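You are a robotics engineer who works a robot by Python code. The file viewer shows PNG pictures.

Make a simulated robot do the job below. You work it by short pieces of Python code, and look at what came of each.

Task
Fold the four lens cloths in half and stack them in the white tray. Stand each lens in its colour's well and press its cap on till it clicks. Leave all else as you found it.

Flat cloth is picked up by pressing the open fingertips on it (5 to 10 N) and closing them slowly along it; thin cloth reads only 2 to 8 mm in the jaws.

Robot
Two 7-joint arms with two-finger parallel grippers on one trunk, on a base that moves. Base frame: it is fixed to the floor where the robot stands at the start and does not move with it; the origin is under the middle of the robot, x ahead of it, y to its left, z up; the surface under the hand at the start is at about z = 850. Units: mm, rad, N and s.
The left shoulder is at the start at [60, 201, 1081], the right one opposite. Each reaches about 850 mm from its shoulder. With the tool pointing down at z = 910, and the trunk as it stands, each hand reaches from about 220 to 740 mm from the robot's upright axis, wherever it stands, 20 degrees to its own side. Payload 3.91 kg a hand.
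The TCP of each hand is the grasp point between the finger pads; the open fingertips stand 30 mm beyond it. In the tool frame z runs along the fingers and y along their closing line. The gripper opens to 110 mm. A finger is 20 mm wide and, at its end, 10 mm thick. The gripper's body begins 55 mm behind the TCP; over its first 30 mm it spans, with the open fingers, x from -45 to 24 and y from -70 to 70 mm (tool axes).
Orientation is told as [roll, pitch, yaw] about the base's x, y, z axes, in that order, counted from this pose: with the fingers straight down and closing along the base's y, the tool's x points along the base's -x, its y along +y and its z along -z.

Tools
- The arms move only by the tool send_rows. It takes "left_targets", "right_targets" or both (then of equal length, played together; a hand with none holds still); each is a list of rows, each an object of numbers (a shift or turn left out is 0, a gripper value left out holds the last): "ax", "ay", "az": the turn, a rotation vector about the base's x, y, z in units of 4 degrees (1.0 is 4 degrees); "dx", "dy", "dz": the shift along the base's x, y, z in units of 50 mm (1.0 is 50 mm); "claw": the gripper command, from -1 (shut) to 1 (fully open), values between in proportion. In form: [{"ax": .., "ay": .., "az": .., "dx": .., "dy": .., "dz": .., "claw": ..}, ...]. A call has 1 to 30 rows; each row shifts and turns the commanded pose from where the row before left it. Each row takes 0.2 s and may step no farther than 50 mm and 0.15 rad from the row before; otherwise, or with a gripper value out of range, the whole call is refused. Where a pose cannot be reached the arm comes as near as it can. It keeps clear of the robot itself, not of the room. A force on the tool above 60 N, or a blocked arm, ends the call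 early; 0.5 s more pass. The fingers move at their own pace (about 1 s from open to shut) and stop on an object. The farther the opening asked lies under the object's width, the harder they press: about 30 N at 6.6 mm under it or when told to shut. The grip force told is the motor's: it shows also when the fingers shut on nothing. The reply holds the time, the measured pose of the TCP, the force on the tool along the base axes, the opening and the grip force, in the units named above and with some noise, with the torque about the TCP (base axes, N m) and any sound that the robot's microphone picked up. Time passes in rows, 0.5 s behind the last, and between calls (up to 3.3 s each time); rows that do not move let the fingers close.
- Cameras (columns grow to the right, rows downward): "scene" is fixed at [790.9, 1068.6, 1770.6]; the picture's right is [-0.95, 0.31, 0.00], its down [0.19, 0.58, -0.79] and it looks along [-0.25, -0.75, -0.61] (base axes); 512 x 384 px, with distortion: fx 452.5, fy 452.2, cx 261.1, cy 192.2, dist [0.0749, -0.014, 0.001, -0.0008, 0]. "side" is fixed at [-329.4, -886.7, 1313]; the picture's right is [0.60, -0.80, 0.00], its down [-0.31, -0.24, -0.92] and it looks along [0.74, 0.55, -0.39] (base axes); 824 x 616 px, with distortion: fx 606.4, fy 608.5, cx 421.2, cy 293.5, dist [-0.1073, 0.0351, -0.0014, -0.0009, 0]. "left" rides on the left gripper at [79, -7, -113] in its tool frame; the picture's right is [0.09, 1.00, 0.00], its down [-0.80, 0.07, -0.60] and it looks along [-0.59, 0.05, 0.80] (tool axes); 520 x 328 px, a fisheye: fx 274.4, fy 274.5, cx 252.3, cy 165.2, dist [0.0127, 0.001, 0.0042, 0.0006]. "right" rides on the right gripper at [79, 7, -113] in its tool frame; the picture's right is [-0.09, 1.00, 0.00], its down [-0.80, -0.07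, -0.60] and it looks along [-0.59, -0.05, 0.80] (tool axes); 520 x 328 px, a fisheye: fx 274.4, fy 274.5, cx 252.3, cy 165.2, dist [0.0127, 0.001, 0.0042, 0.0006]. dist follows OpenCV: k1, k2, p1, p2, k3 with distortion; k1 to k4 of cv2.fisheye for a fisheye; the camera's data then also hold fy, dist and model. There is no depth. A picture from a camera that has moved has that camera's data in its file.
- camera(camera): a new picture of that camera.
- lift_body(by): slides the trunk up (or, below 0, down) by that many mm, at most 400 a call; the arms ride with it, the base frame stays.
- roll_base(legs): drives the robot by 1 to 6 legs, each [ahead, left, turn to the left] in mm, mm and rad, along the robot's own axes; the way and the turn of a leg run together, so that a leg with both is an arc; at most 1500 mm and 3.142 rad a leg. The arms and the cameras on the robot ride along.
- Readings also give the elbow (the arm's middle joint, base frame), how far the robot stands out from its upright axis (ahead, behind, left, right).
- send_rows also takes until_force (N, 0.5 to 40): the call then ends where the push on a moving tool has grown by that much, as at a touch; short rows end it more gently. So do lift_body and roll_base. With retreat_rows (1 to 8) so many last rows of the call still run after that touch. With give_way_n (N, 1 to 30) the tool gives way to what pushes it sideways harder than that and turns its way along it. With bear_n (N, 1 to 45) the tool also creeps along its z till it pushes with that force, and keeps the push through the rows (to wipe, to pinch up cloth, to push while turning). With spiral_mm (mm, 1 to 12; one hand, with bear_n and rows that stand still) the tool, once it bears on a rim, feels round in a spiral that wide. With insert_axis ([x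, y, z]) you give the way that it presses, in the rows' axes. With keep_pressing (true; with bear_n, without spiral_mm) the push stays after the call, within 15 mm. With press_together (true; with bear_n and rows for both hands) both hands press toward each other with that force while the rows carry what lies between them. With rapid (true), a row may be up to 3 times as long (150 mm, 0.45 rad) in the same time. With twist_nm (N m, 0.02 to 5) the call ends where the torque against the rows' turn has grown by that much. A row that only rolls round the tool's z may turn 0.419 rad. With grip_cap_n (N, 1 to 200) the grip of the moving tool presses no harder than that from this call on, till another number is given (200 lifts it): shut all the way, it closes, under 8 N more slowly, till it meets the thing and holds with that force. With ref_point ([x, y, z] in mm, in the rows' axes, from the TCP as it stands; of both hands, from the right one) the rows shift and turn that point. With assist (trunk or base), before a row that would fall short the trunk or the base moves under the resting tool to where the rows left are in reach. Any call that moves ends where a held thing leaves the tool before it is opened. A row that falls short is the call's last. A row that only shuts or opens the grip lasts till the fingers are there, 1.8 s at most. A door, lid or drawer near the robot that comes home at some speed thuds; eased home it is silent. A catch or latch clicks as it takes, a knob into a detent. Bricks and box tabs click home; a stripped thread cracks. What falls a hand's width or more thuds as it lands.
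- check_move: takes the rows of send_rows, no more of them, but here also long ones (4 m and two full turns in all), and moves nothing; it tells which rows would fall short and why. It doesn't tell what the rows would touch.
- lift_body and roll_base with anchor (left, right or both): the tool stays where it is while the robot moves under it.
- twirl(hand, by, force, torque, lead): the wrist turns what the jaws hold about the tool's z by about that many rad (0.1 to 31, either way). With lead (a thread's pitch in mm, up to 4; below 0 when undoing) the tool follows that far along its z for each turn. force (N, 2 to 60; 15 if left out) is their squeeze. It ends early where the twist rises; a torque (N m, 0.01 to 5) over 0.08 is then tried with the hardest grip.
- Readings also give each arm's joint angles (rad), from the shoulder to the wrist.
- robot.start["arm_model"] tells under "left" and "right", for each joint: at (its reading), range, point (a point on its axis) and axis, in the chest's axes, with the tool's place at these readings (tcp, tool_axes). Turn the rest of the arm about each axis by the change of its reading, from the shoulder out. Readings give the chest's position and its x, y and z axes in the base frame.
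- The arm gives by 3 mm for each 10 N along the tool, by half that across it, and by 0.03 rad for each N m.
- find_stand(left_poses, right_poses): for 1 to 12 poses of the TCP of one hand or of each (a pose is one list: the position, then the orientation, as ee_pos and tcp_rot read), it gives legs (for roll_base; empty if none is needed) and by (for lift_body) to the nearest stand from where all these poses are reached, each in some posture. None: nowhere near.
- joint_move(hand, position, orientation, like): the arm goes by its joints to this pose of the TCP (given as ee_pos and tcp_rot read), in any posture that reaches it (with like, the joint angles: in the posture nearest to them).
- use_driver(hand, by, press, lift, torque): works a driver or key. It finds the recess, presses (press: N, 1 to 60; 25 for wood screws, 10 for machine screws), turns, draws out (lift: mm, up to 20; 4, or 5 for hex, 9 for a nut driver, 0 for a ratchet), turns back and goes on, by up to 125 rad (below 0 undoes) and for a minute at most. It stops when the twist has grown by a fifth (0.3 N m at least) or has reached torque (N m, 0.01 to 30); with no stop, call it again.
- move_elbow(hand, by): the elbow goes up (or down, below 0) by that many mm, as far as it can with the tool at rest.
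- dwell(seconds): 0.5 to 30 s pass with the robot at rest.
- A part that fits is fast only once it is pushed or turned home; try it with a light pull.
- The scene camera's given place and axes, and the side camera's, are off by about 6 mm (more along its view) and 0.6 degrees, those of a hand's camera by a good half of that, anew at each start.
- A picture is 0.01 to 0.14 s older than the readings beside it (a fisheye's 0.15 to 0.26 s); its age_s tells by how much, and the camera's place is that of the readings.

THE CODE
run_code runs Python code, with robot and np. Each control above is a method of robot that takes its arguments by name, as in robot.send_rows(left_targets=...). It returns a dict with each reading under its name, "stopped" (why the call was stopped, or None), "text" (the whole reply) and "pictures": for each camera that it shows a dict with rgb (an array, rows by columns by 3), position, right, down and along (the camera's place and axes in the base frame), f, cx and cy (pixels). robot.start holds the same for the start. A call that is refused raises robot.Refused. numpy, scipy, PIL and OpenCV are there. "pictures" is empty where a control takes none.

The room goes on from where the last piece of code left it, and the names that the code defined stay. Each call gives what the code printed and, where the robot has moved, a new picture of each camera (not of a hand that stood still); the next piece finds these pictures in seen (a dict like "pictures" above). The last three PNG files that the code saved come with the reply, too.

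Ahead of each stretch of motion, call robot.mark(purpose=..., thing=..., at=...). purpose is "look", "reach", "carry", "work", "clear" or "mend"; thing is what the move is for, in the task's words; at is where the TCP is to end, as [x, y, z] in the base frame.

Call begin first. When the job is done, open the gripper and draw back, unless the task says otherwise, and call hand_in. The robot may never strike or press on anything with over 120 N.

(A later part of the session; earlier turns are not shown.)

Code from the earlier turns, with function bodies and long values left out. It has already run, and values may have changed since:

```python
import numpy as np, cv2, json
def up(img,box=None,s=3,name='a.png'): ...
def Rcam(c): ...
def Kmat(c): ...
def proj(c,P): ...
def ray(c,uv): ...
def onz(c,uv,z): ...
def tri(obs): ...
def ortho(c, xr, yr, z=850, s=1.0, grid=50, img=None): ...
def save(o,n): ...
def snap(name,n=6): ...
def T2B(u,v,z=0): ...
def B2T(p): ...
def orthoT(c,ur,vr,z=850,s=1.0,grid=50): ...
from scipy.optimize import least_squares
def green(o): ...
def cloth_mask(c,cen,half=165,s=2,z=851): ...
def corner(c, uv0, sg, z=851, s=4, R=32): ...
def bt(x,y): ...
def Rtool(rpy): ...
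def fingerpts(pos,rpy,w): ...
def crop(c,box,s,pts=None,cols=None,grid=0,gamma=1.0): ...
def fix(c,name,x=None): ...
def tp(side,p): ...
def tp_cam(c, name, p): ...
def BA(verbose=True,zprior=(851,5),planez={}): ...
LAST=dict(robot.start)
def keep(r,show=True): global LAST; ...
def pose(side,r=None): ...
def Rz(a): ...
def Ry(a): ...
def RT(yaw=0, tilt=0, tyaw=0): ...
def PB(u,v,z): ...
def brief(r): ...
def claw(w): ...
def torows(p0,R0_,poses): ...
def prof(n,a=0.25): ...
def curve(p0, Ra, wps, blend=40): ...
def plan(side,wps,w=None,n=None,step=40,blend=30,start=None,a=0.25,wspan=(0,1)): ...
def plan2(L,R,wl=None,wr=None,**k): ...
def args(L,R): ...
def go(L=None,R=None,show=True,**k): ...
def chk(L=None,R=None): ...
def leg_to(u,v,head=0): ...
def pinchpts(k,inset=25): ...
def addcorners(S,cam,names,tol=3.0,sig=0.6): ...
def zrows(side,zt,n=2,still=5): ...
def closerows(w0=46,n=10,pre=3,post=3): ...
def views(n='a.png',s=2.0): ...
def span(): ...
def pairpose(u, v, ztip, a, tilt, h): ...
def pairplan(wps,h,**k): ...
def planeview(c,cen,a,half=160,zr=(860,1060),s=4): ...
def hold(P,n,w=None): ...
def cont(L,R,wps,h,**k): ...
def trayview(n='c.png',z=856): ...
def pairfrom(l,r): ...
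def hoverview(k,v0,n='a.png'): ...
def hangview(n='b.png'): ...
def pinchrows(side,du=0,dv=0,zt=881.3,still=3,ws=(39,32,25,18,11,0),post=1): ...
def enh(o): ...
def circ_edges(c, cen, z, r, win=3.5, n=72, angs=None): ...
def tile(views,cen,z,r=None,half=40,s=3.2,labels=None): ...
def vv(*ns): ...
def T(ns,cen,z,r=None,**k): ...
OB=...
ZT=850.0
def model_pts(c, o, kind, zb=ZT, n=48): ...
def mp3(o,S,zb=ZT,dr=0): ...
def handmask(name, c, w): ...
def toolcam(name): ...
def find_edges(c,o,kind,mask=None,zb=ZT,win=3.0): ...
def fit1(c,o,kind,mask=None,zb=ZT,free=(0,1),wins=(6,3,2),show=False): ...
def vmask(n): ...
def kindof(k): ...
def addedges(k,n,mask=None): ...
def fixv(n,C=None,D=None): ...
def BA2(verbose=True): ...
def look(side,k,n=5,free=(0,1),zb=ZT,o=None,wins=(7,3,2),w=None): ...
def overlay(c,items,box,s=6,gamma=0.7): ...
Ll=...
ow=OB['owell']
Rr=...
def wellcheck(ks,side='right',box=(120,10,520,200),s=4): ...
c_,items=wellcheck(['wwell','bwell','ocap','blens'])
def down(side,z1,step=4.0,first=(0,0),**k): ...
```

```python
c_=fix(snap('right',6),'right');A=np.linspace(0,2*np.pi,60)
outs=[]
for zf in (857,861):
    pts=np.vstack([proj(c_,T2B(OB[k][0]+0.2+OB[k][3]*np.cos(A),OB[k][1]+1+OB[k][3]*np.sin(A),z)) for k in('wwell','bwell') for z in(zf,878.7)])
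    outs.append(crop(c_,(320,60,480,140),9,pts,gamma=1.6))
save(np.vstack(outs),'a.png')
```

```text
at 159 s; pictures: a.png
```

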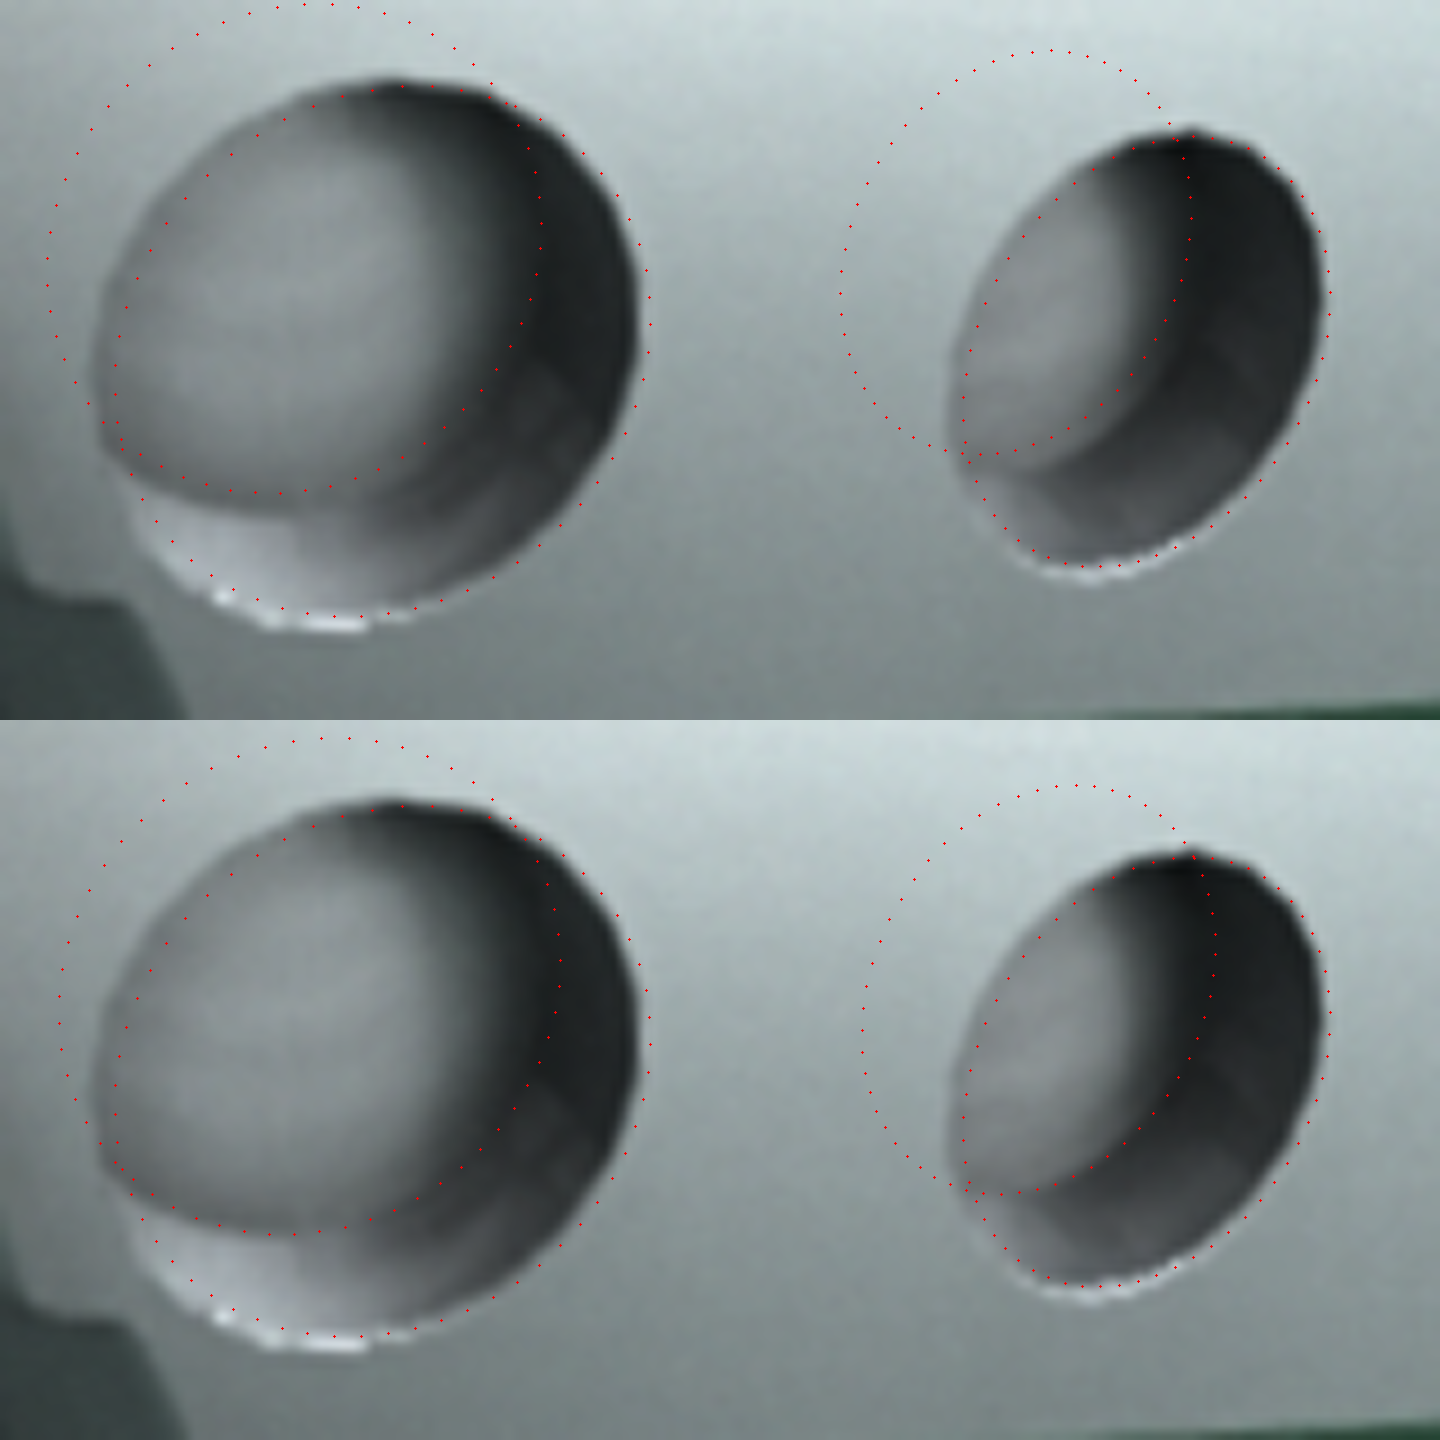

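```python
ZF=861.8
GZ=dict(wlens=912,blens=907,ylens=904,rlens=903)
def release_to(side,w_rel,zup,wps,w_next,thing_from,thing_to,at,step=36):
    p,R=pose(side);t=B2T(p)
    robot.mark(purpose='clear',thing=thing_from,at=PB(t[0],t[1],zup).tolist())
    go(**{('L' if side=='left' else 'R'):[[p,R,w_rel]]},show=False)
    robot.mark(purpose='reach',thing=thing_to,at=at.tolist())
    P=plan(side,[(PB(t[0],t[1],zup),None)]+wps,None,step=step,blend=16)
    k=next(i for i,q in enumerate(P) if q[0][2]>zup-12)
    if abs(w_next-w_rel)>=3: P[min(k+1,len(P)-1)][2]=w_next
    return go(**{('L' if side=='left' else 'R'):P})
def to_lens(k,name,prev,w_rel,zup,via=[]):
    o=OB[k]
    return release_to('right',w_rel,zup,via+[(PB(o[0],o[1],max(zup,o[2]+55)),RT(0)),(PB(o[0],o[1],o[2]+45),None)],2*o[3]+16,prev,name,PB(o[0],o[1],GZ[k]))
res=to_lens('wlens','white lens','orange lens',57,985)
o,c_=look('right','wlens')
save(overlay(c_,[(o,'lens',ZT)],(150,30,360,200),5),'a.png')
```

```text
t 161.9 stopped: None
 left  uvz [319.3 417.2 999.9] rpyT [ 0.4 -0.3 17.4] F [-0.1  0.1  0.6] M [-0.01 -0.01  0.01] w 38.1 g 29.6
 right uvz [ 609.7 -496.6  954.9] rpyT [0.1 0.  0.1] F [-0.2  0.2  0.3] M [-0.03 -0.03  0.  ] w 57.0 g 0.1
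 base [65.7 67.6] 17.75 chest z 1080.4
 > right joints allow a turn about the tool's z of: [3.84, -2.618]
wlens seen at [ 608.2 -497.1  909.9   20.4] from TCP [-1.5 -0.5] 62 0.21
at 162 s; pictures: scene, right, side, a.png
```

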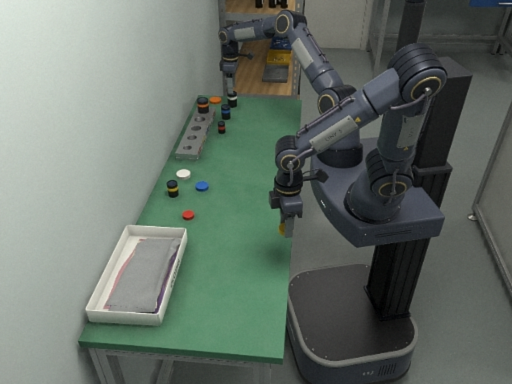

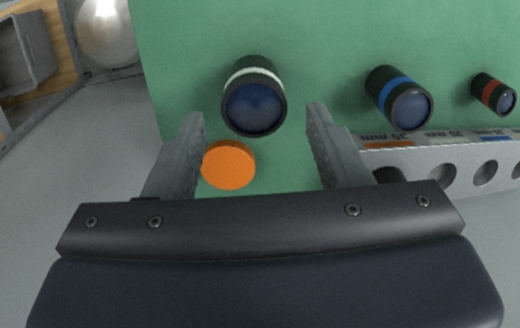

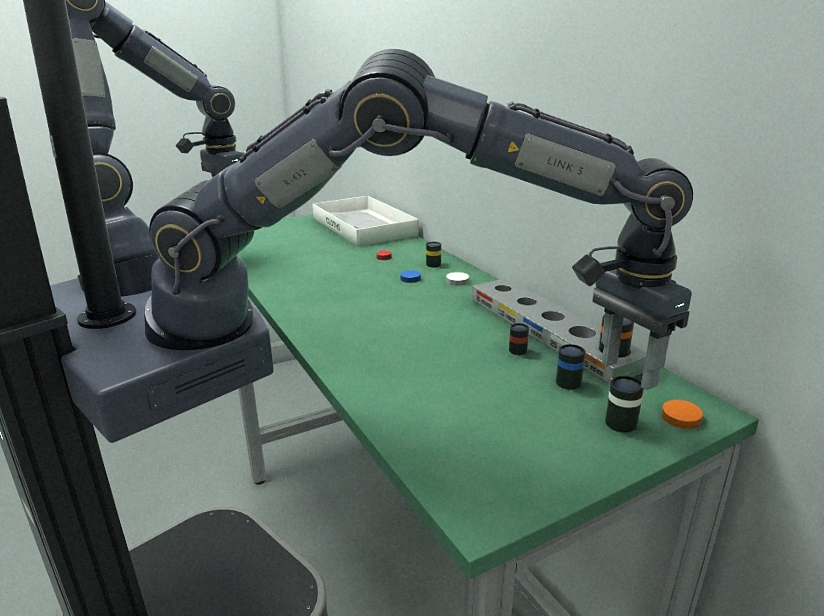

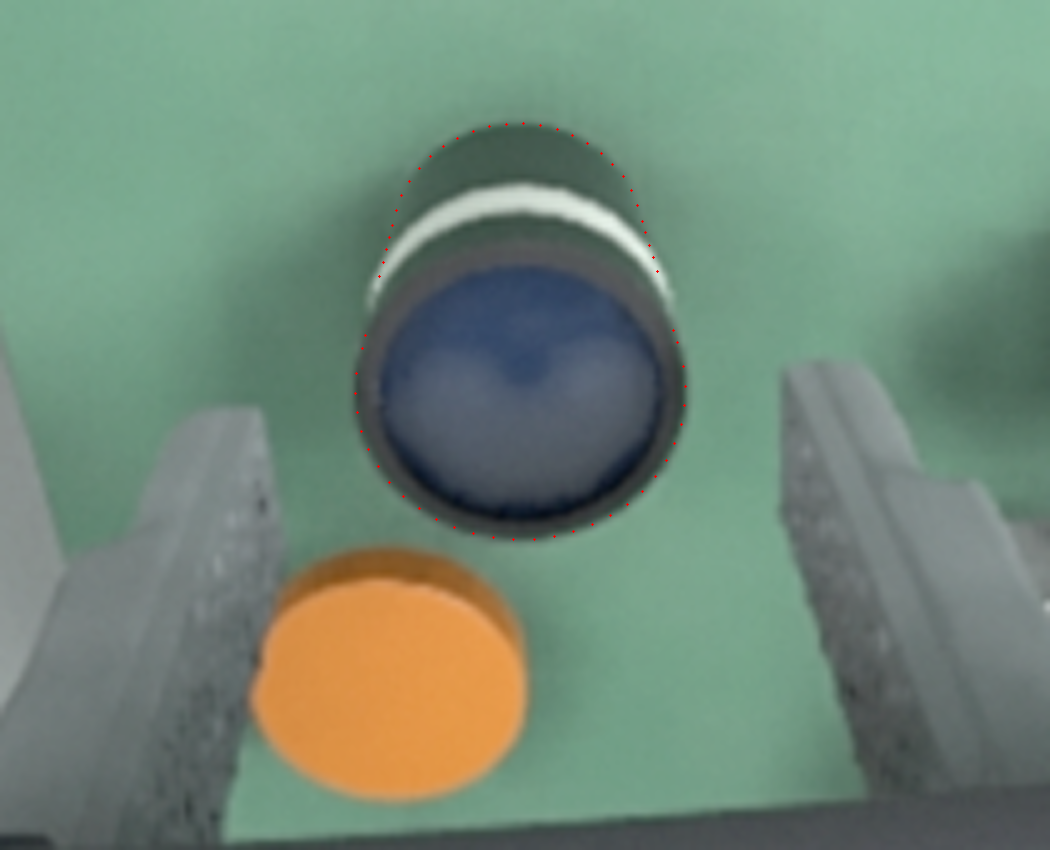

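```python
def grip_lens(k,name,o):
    robot.mark(purpose='reach',thing=name,at=PB(o[0],o[1],GZ[k]).tolist())
    P=plan('right',[(PB(o[0],o[1],o[2]+32),RT(0)),(PB(o[0],o[1],GZ[k]),None)],None,n=6,blend=6);P=hold(P,2,0)
    go(None,P)
    o2,c_=look('right',k,o=o,wins=(4,3,2));t=B2T(pose('right')[0])
    return o2[:2]-t[:2],t[2]-ZT
def carry_lens(k,name,off,hb,zc,via=[]):
    w=OB[k[0]+'well'];t=B2T(pose('right')[0]);x,y=w[0]-off[0],w[1]-off[1]
    robot.mark(purpose='carry',thing=name,at=PB(x,y,ZF+hb).tolist())
    P=plan('right',[(PB(t[0],t[1],zc+hb),RT(0))]+[(PB(a,b,zc+hb),None) for a,b in via]+[(PB(x,y,zc+hb),None),(PB(x,y,897+hb),None)],step=34,blend=16)
    return go(None,P)
off,hb=grip_lens('wlens','white lens',o)
assert LAST['right_width']>38 and np.abs(off).max()<3
res=carry_lens('wlens','white lens',off,hb,948)
c_,items=wellcheck(['bwell','ywell'])
print('lens at',(B2T(pose('right')[0])[:2]+off).round(1),'well',np.round(OB['wwell'],1))
save(overlay(c_,items+[(OB['wwell'],'well',ZT)],(100,0,500,200),4),'a.png')
```

```text
t 164.5 stopped: None
 left  uvz [319.2 417.2 999.9] rpyT [ 0.4 -0.3 17.4] F [-0.2  0.   0.4] M [-0.   -0.02  0.  ] w 38.1 g 30.0
 right uvz [ 608.3 -497.3  911.8] rpyT [ 0.1  0.2 -0. ] F [ 0.  -0.8  0.7] M [-0.04 -0.04 -0.02] w 41.3 g 30.0
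 base [65.7 67.6] 17.75 chest z 1080.5
 > right joints allow a turn about the tool's z of: [3.84, -2.618]
wlens seen at [ 609.9 -496.8  909.9   20.4] from TCP [1.7 0.5] 41 0.8
t 167.6 stopped: None
 left  uvz [319.2 417.4 999.8] rpyT [ 0.4 -0.3 17.4] F [-0.3  0.1  0.6] M [-0.01 -0.04  0.  ] w 38.1 g 30.2
 right uvz [ 709.8 -306.4  959.1] rpyT [-0.1 -0.1  0.1] F [ 0.2  0.1 -1.6] M [-0.02  0.02 -0.01] w 41.3 g 29.9
 base [65.7 67.6] 17.75 chest z 1080.5
 > right joints allow a turn about the tool's z of: [3.491, -2.967]
bwell seen at [ 709.7 -237.   878.6   19.8] from TCP [-0.1 69.4] 48 0.2
     vs map [-1.9 -2.6]
ywell seen at [ 709.3 -166.5  878.7   17.7] from TCP [ -0.5 139.9] 47 0.21
     vs map [-2.  -4.2]
lens at [ 711.5 -305.9] well [ 711.8 -306.4  878.7   21.7]
at 168 s; pictures: scene, right, side, a.png
```

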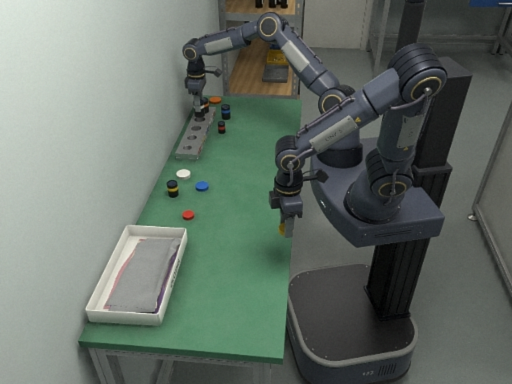

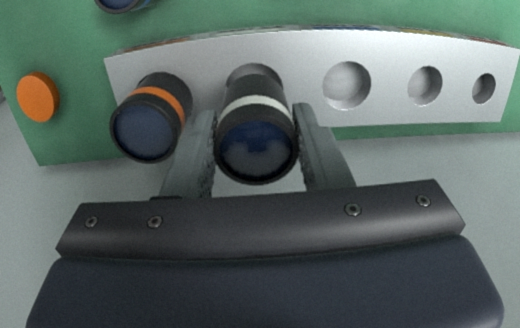

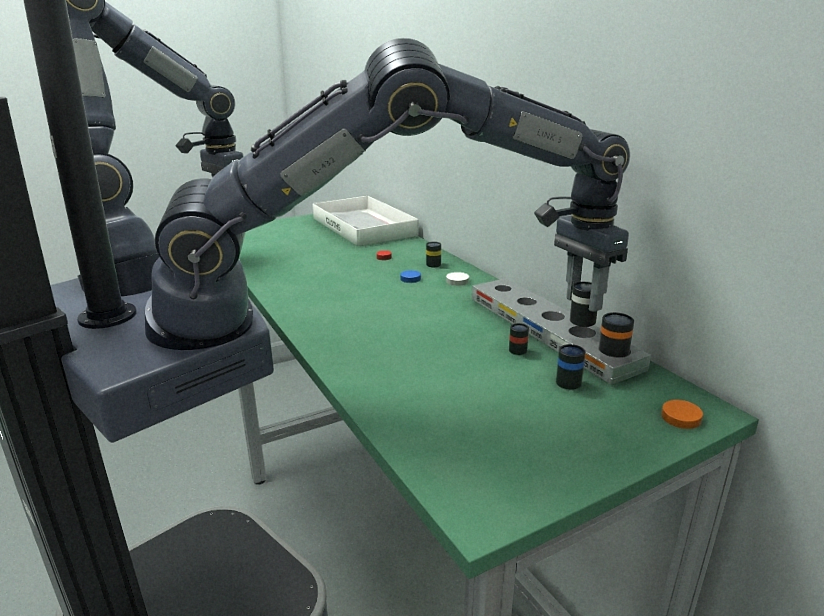

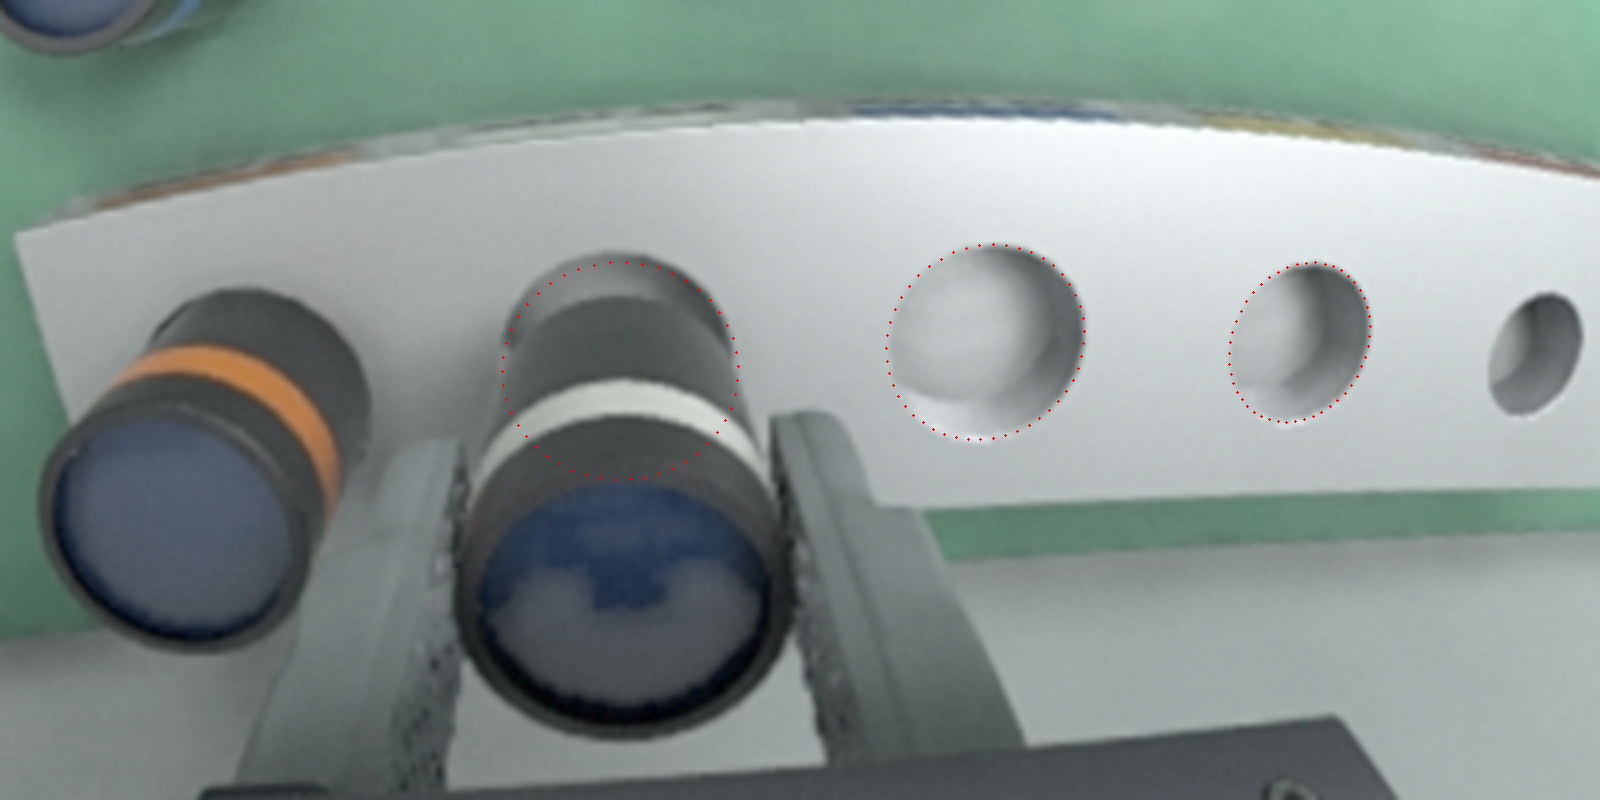

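```python
def heldlens(k,hb):
    t=B2T(pose('right')[0]);zb=t[2]-hb;o=[t[0],t[1],zb+OB[k][2]-ZT,OB[k][3]]
    oo,c_=look('right',k,4,o=o,zb=zb,wins=(4,3,2));return oo,zb
print(robot.camera(camera='right')['pictures']['right']['age_s'],robot.camera(camera='right').get('time'))
c_,items=wellcheck(['bwell','ywell'])
oo,zb=heldlens('wlens',hb)
save(overlay(c_,items+[(OB['wwell'],'well',ZT),(oo,'lens',zb)],(100,0,500,200),4),'a.png')
```

```text
0.205 None
bwell seen at [ 709.6 -237.   878.6   19.8] from TCP [-0.1 69.4] 48 0.25
     vs map [-1.9 -2.6]
ywell seen at [ 709.3 -166.5  878.7   17.7] from TCP [ -0.5 139.9] 47 0.27
     vs map [-2.  -4.2]
wlens seen at [ 712.  -306.4  957.2   20.4] from TCP [ 2.2 -0. ] 39 0.45
at 168 s; pictures: a.png
```

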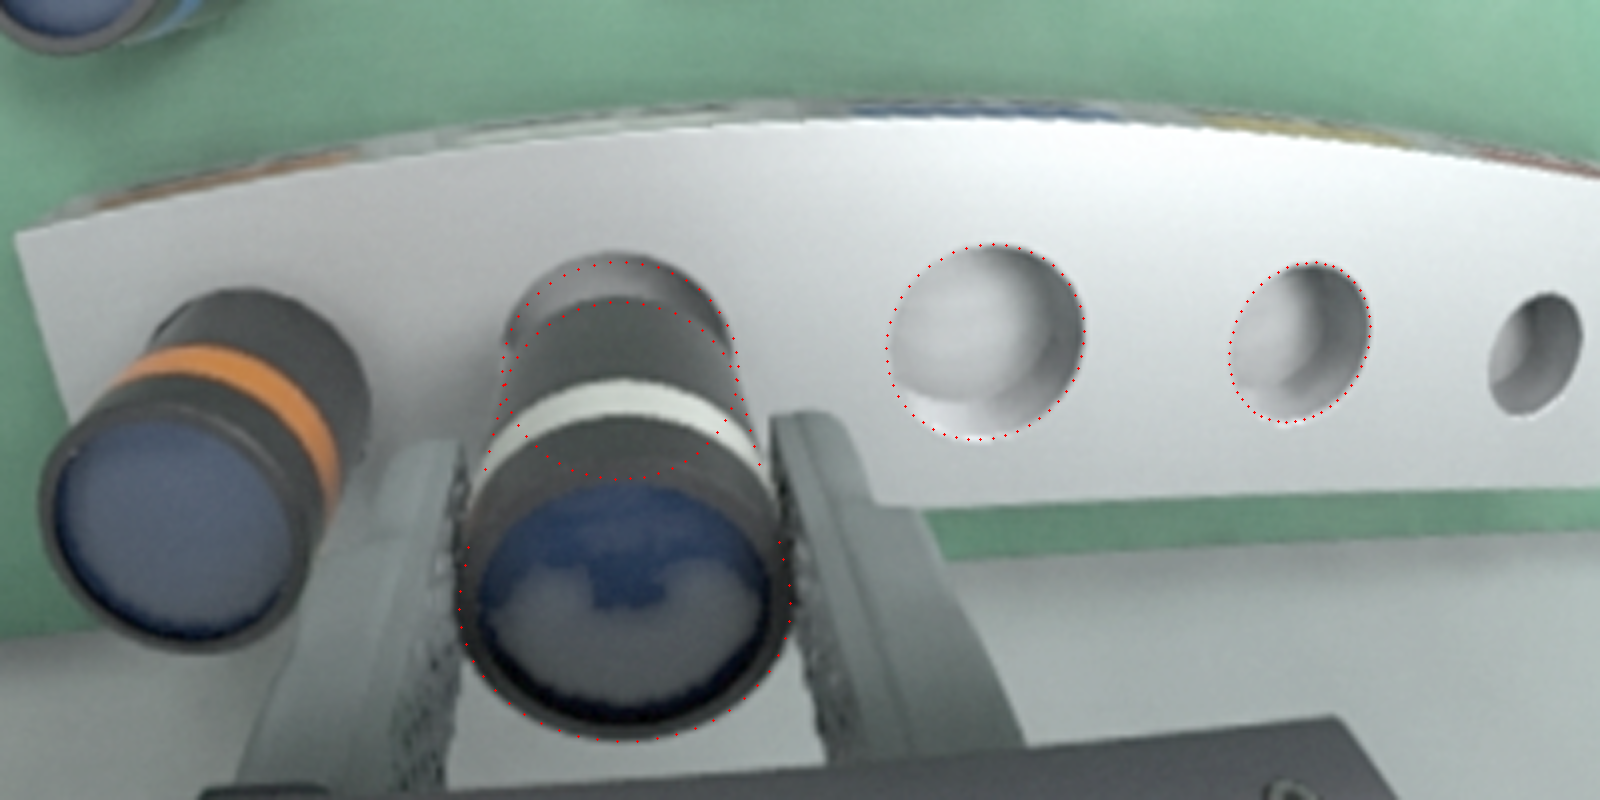

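```python
def camshift(side,ks,n=4):
    S=snap(side,n);c=fix(S,side);m=handmask(side,S,LAST[side+'_width']);E=[]
    for k in ks:
        o,N,e=fit1(c,OB[k],kindof(k),m,ZT,(0,1),(6,3,2))
        if o is not None: E.append((k,)+find_edges(c,o,kindof(k),m,ZT,2.0))
    def res(d):
        cc=dict(c);cc['position']=c['position']+PB(*d)
        return np.concatenate([((proj(cc,mp3(np.array(OB[k]),S_))-q)*nn).sum(1) for k,S_,q,nn in E])
    s=least_squares(res,np.zeros(3),loss='cauchy',f_scale=0.4);print('camera is off its told place by (u,v,z)',s.x.round(2),'res',np.median(abs(res(s.x))).round(2));return s.x
d=camshift('right',['bwell','ywell','rwell','ocap'])
t=B2T(pose('right')[0]);zb=t[2]-hb
oo,c_=look('right','wlens',4,o=[t[0]+1,t[1],zb+60,20.4],zb=zb,wins=(4,3,2),free=(0,1,2))
save(overlay(c_,[(oo,'lens',zb)],(190,50,320,200),7),'a.png')
```

```text
camera is off its told place by (u,v,z) [0.29 0.69 4.85] res 0.17
wlens seen at [ 710.7 -306.4  958.9   20.4] from TCP [ 0.9 -0. ] 40 0.15
at 168 s; pictures: a.png
```

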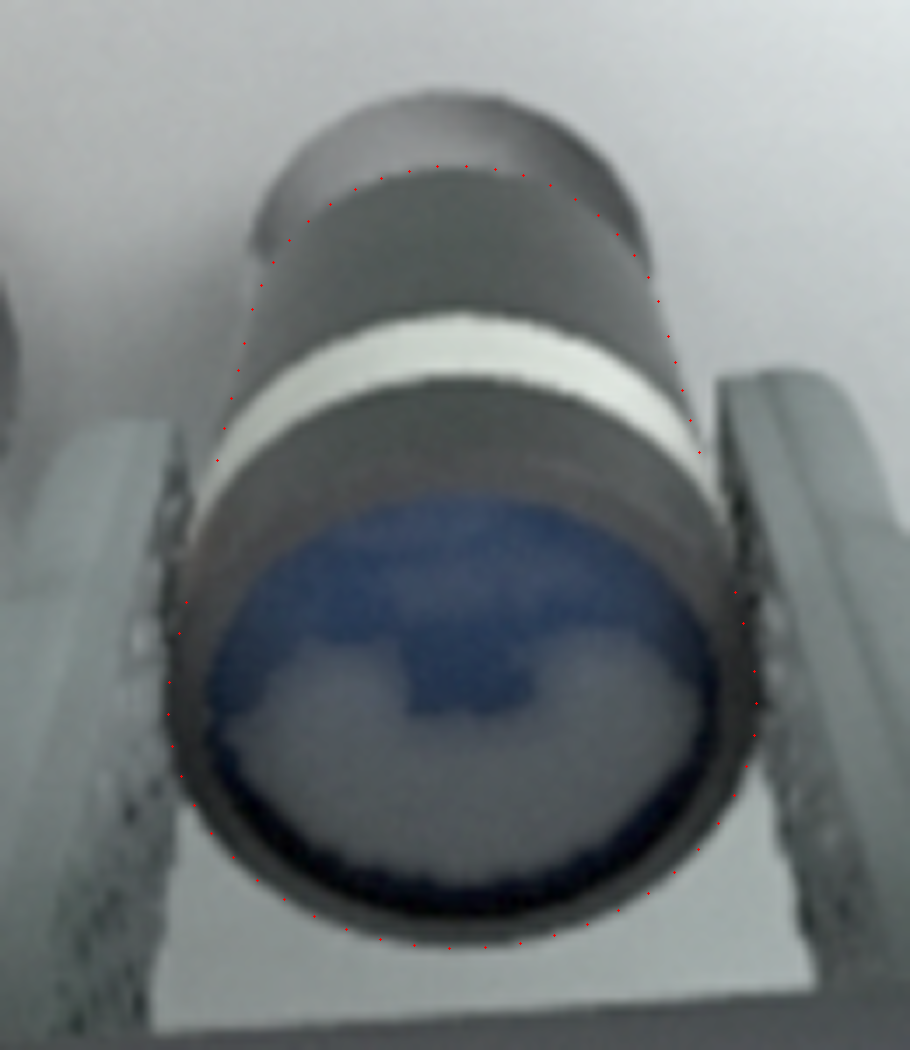

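```python
res=down('right',ZF+hb-4,4.5,first=(0.7,-0.4),until_force=5)
print('lens bottom',pose('right')[0][2]-hb)
```

```text
t 170.2 stopped: stopped in row 9 (right hand): the force on the tool changed by as much as was asked; the commanded pose now lies on the row's line, as far along as the tool got
 left  uvz [319.3 417.5 999.8] rpyT [ 0.4 -0.3 17.4] F [-0.2 -0.1  0.6] M [ 0.01 -0.02  0.01] w 38.1 g 30.1
 right uvz [ 710.7 -307.4  923.9] rpyT [-0.1 -0.1  0.1] F [-0.1 -0.  -1.5] M [-0.   -0.02  0.  ] w 41.3 g 29.5
 base [65.7 67.6] 17.75 chest z 1080.0
 > right joints allow a turn about the tool's z of: [3.665, -3.142]
 > stopped in row 9 (right hand): the force on the tool changed by as much as was asked; the commanded pose now lies on the row's line, as far along as the tool got
lens bottom 862.1
at 170 s; pictures: scene, right, side
```

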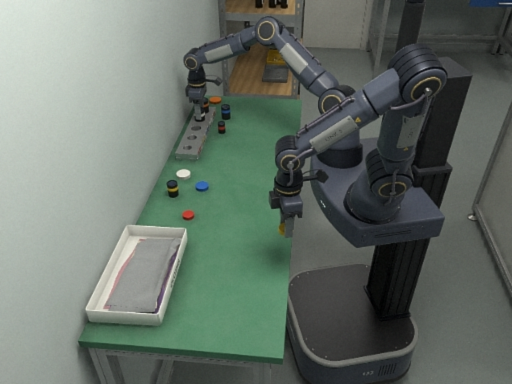

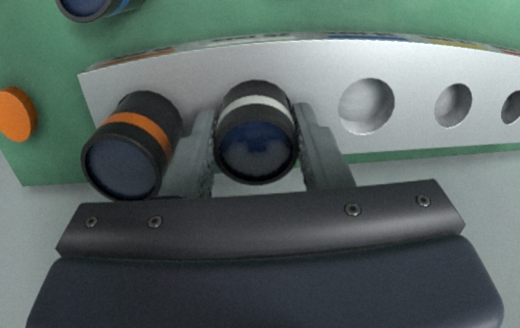

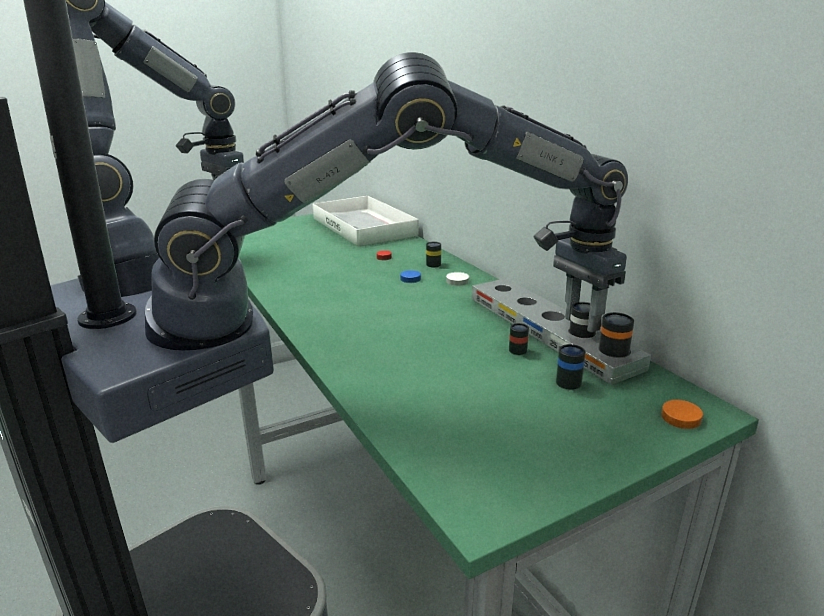

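```python
OB['wlens'][2]=911.4
def release_to(side,w_rel,zup,wps,w_next,thing_from,thing_to,at,step=36,settle=2):
    p,R=pose(side);t=B2T(p);key='L' if side=='left' else 'R'
    robot.mark(purpose='clear',thing=thing_from,at=PB(t[0],t[1],zup).tolist())
    go(**{key:[[p,R,w_rel]]},show=False)
    robot.mark(purpose='reach',thing=thing_to,at=at.tolist())
    P=plan(side,[(PB(t[0],t[1],zup),None)]+wps,None,step=step,blend=16)
    k=next(i for i,q in enumerate(P) if q[0][2]>zup-12)
    if abs(w_next-w_rel)>=3: P[min(k+1,len(P)-1)][2]=w_next
    return go(**{key:hold(P,settle)})
def grip_lens(k,name,o):
    robot.mark(purpose='reach',thing=name,at=PB(o[0],o[1],GZ[k]).tolist())
    P=plan('right',[(PB(o[0],o[1],o[2]+32),RT(0)),(PB(o[0],o[1],GZ[k]),None)],None,n=6,blend=6);P=hold(P,2,0)
    go(None,P)
    o2,c_=look('right',k,o=o,wins=(4,3,2),free=(0,1,2));t=B2T(pose('right')[0])
    return np.array([o2[0]-t[0],0.0]),t[2]-ZT,o2
def carry_lens(k,name,off,hb,zc,via=[]):
    w=OB[k[0]+'well'];t=B2T(pose('right')[0]);x,y=w[0]-off[0],w[1]-off[1]
    robot.mark(purpose='carry',thing=name,at=PB(x,y,ZF+hb).tolist())
    P=plan('right',[(PB(t[0],t[1],zc+hb),RT(0))]+[(PB(a,b,zc+hb),None) for a,b in via]+[(PB(x,y,zc+hb),None),(PB(x,y,895+hb),None)],step=34,blend=16)
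    return go(None,hold(P,2))
def wellerr(k,hb,refs):
    d=camshift('right',refs);t=B2T(pose('right')[0]);zb=t[2]-hb
    oo,c_=look('right',k,4,o=[t[0]+off[0],t[1],zb+OB[k][2]-ZT,OB[k][3]],zb=zb,wins=(4,3,2),free=(0,1,2))
    w=np.array(OB[k[0]+'well']);e=w[:2]-(oo[:2]+d[:2]);print('to move',e.round(2))
    w2=w.copy();w2[:3]-=d
    save(overlay(c_,[(w2,'well',ZT),(oo,'lens',zb)],(60,0,500,200),3.5),'a.png');return e
res=to_lens('blens','blue lens','white lens',50,980)
o,c_=look('right','blens',free=(0,1,2))
assert np.abs(o[:2]-OB['blens'][:2]).max()<3
off,hb,o2=grip_lens('blens','blue lens',o)
assert LAST['right_width']>34 and np.abs(off).max()<3
res=carry_lens('blens','blue lens',off,hb,940,via=[(660,-280)])
e=wellerr('blens',hb,['ywell','rwell'])
```

```text
t 173.2 stopped: None
 left  uvz [319.2 417.4 999.8] rpyT [ 0.4 -0.3 17.4] F [-0.1  0.1  0.6] M [-0.02 -0.01  0.  ] w 38.1 g 29.7
 right uvz [ 617.9 -381.8  949.7] rpyT [ 0.   0.  -0.4] F [ 0.  -0.1 -0.1] M [ 0.03 -0.01  0.01] w 50.2 g 0.1
 base [65.7 67.6] 17.75 chest z 1080.1
 > right joints allow a turn about the tool's z of: [4.014, -2.967]
blens seen at [ 618.2 -382.8  906.7   18.3] from TCP [ 0.3 -1. ] 62 0.32
t 175.8 stopped: None
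 left  uvz [319.2 417.4 999.8] rpyT [ 0.4 -0.3 17.4] F [-0.2  0.   0.7] M [-0.01 -0.03  0.  ] w 38.1 g 29.7
 right uvz [ 618.6 -383.   906.5] rpyT [ 0.1 -0.3  0.1] F [0.4 0.1 0.2] M [-0.01 -0.01  0.  ] w 37.0 g 30.0
 base [65.7 67.6] 17.75 chest z 1080.0
 > right joints allow a turn about the tool's z of: [4.014, -2.967]
blens seen at [ 618.5 -382.9  905.7   18.3] from TCP [-0.   0.1] 37 0.17
t 178.7 stopped: None
 left  uvz [319.1 417.6 999.7] rpyT [ 0.4 -0.2 17.4] F [-0.4 -0.1  0.6] M [ 0.01 -0.04  0.01] w 38.1 g 30.4
 right uvz [ 711.9 -234.2  951.1] rpyT [-0.   0.2 -0. ] F [-0.1 -0.  -1.2] M [-0.   -0.02  0.  ] w 37.0 g 30.3
 base [65.7 67.6] 17.75 chest z 1081.0
 > right joints allow a turn about the tool's z of: [3.665, -3.316]
camera is off its told place by (u,v,z) [ 0.37  1.63 -0.77] res 0.28
blens seen at [ 711.3 -233.9  950.9   18.3] from TCP [-0.6  0.2] 37 0.22
to move [-0.14 -2.1 ]
at 179 s; pictures: scene, right, side, a.png
```

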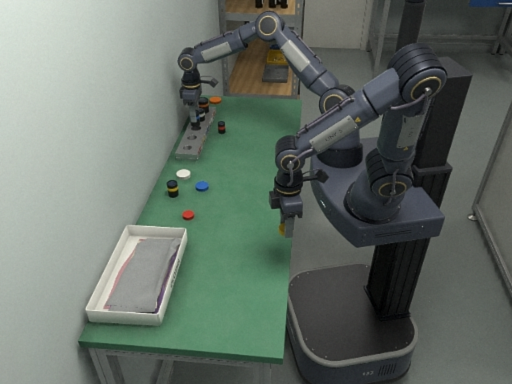

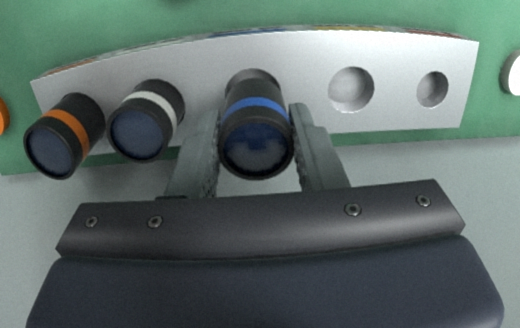

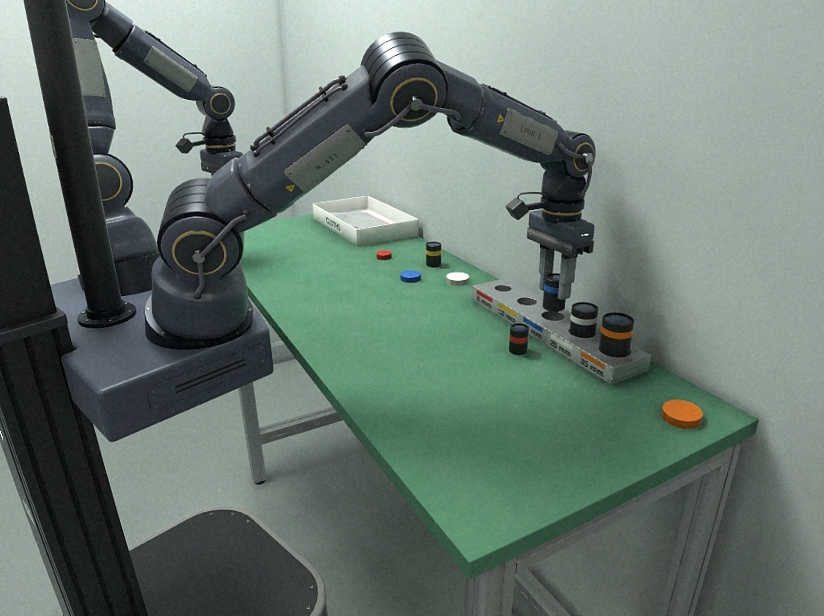

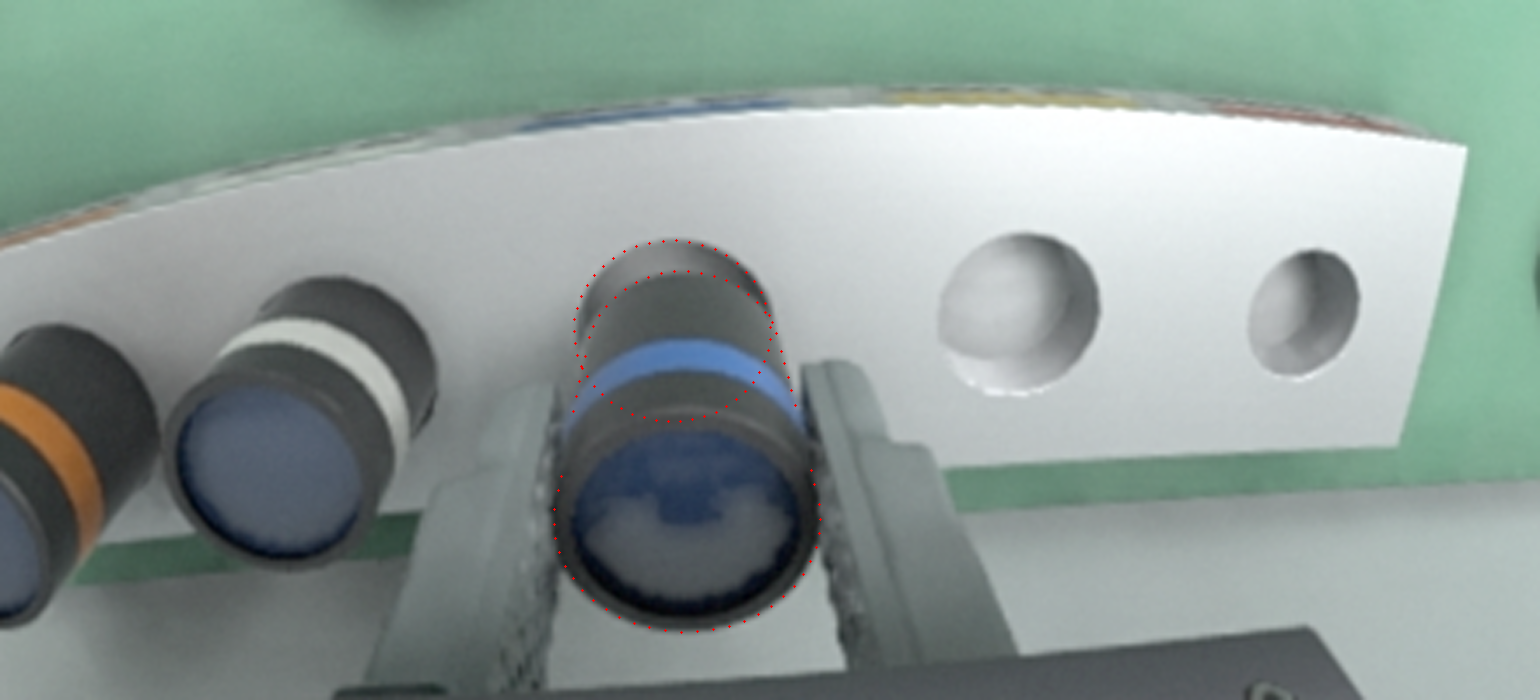

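```python
def cylmask(c,o,zb,grow=3):
    A=np.linspace(0,2*np.pi,40);P=np.vstack([T2B(o[0]+o[3]*np.cos(A),o[1]+o[3]*np.sin(A),z) for z in(zb,o[2])])
    m=np.zeros(c['rgb'].shape[:2],np.uint8);cv2.fillConvexPoly(m,cv2.convexHull(proj(c,P).astype(np.float32)).astype(np.int32),1)
    return cv2.dilate(m,np.ones((2*grow+1,2*grow+1),np.uint8)) if grow else m
def wellerr(k,hb,refs=None):
    t=B2T(pose('right')[0]);zb=t[2]-hb
    oo,c_=look('right',k,6,o=[t[0]+off[0],t[1],zb+OB[k][2]-ZT,OB[k][3]],zb=zb,wins=(4,3,2),free=(0,1,2))
    m=cylmask(c_,oo,zb,2)|handmask('right',c_,LAST['right_width'])
    w,N,r_=fit1(c_,OB[k[0]+'well'],'well',m,ZT,(0,1),(4,3,2));print('own rim',w.round(1),N,round(r_,2))
    e=w[:2]-oo[:2];print('to move',e.round(2))
    save(overlay(c_,[(w,'well',ZT),(oo,'lens',zb)],(170,40,340,200),6),'a.png');return e
e=wellerr('blens',hb)
assert np.abs(e).max()<3
res=down('right',ZF+hb-4,4.5,first=tuple(e),until_force=5)
print('lens bottom',pose('right')[0][2]-hb)
```

```text
blens seen at [ 711.3 -234.   950.9   18.3] from TCP [-0.6  0.2] 36 0.19
own rim [ 711.2 -235.5  878.6   19.8] 21 0.11
to move [-0.04 -1.53]
t 181.2 stopped: stopped in row 9 (right hand): the force on the tool changed by as much as was asked; the commanded pose now lies on the row's line, as far along as the tool got
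 left  uvz [319.2 417.7 999.7] rpyT [ 0.4 -0.3 17.4] F [-0.2  0.   0.6] M [-0.01 -0.01  0.  ] w 38.1 g 30.0
 right uvz [ 712.4 -236.   918.6] rpyT [0.1 0.2 0.1] F [0.2 0.2 0.3] M [ 0.   -0.03 -0.01] w 37.0 g 30.6
 base [65.7 67.6] 17.75 chest z 1080.9
 > right joints allow a turn about the tool's z of: [3.665, -3.316]
 > stopped in row 9 (right hand): the force on the tool changed by as much as was asked; the commanded pose now lies on the row's line, as far along as the tool got
lens bottom 862.1
at 181 s; pictures: scene, right, side, a.png
```

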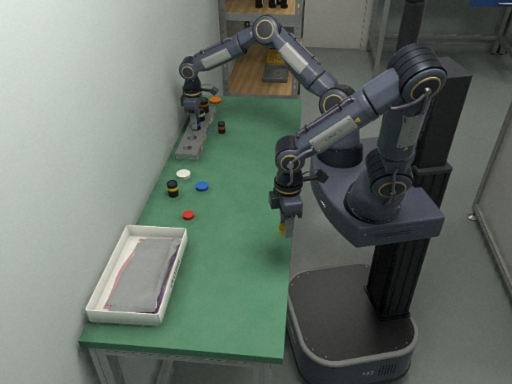

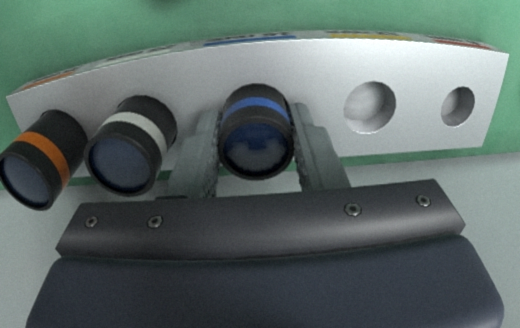

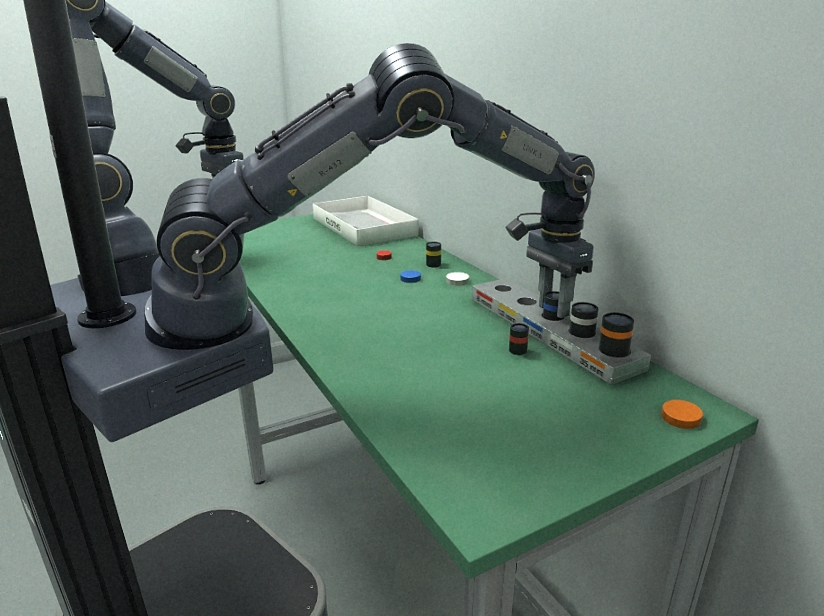

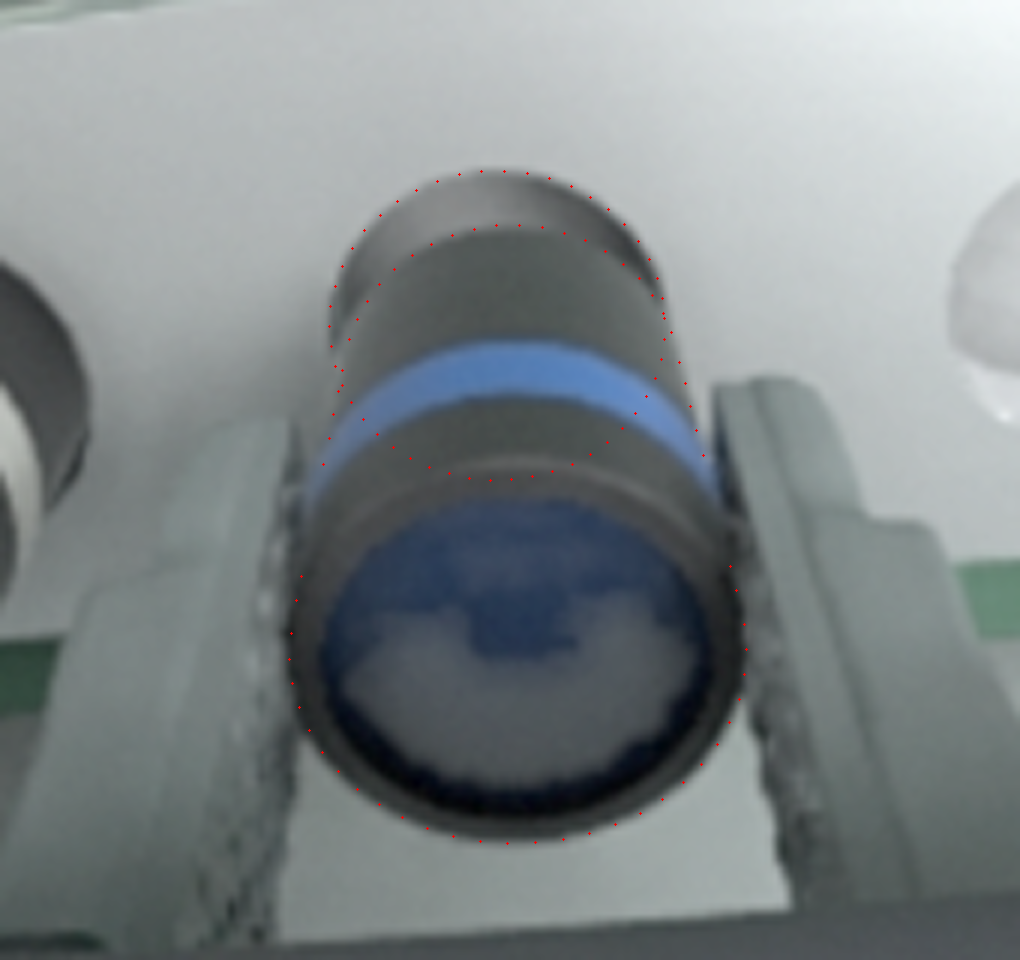

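```python
OB['blens'][2]=905.9
res=to_lens('rlens','red lens','blue lens',46,968)
o,c_=look('right','rlens',free=(0,1,2))
assert np.abs(o[:2]-OB['rlens'][:2]).max()<3
off,hb,o2=grip_lens('rlens','red lens',o)
assert LAST['right_width']>26 and np.abs(off).max()<3
OB['rlens'][2]=o2[2]
res=carry_lens('rlens','red lens',off,hb,915,via=[(650,-150)])
e=wellerr('rlens',hb)
```

```text
t 184.3 stopped: None
 left  uvz [319.1 417.6 999.8] rpyT [ 0.4 -0.3 17.4] F [-0.2  0.1  0.5] M [-0.01 -0.02  0.  ] w 38.1 g 30.5
 right uvz [ 616.  -263.4  937.4] rpyT [0.  0.1 0.1] F [ 0.1 -0.1 -0.2] M [0.01 0.02 0.  ] w 46.2 g 0.1
 base [65.7 67.6] 17.75 chest z 1081.0
 > right joints allow a turn about the tool's z of: [4.014, -3.316]
rlens seen at [ 615.3 -264.6  893.8   14.5] from TCP [-0.7 -1.2] 62 0.27
t 186.6 stopped: None
 left  uvz [319.1 417.6 999.8] rpyT [ 0.4 -0.3 17.4] F [-0.3 -0.1  0.8] M [ 0.02 -0.02  0.  ] w 38.1 g 30.1
 right uvz [ 614.9 -264.7  903.5] rpyT [ 0.  -0.2 -0. ] F [-0.1 -0.1 -0.3] M [-0.06 -0.02  0.  ] w 28.6 g 29.7
 base [65.7 67.6] 17.75 chest z 1081.0
 > right joints allow a turn about the tool's z of: [4.014, -3.316]
rlens seen at [ 615.6 -264.5  893.2   14.5] from TCP [0.7 0.2] 37 0.2
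t 189.9 stopped: None
 left  uvz [319.1 417.9 999.7] rpyT [ 0.3 -0.3 17.4] F [-0.1 -0.   0.4] M [ 0.   -0.01  0.  ] w 38.1 g 30.6
 right uvz [710.9 -90.7 947.5] rpyT [-0.1 -0.1 -0. ] F [ 0.3  0.  -0.6] M [-0.01  0.05  0.  ] w 28.6 g 29.7
 base [65.7 67.6] 17.75 chest z 1080.6
 > right joints allow a turn about the tool's z of: [3.491, -3.491]
rlens seen at [711.5 -90.7 937.3  14.5] from TCP [0.6 0. ] 34 0.15
own rim [710.5 -92.3 878.7  15.7] 23 0.11
to move [-1.06 -1.66]
at 190 s; pictures: scene, right, side, a.png
```

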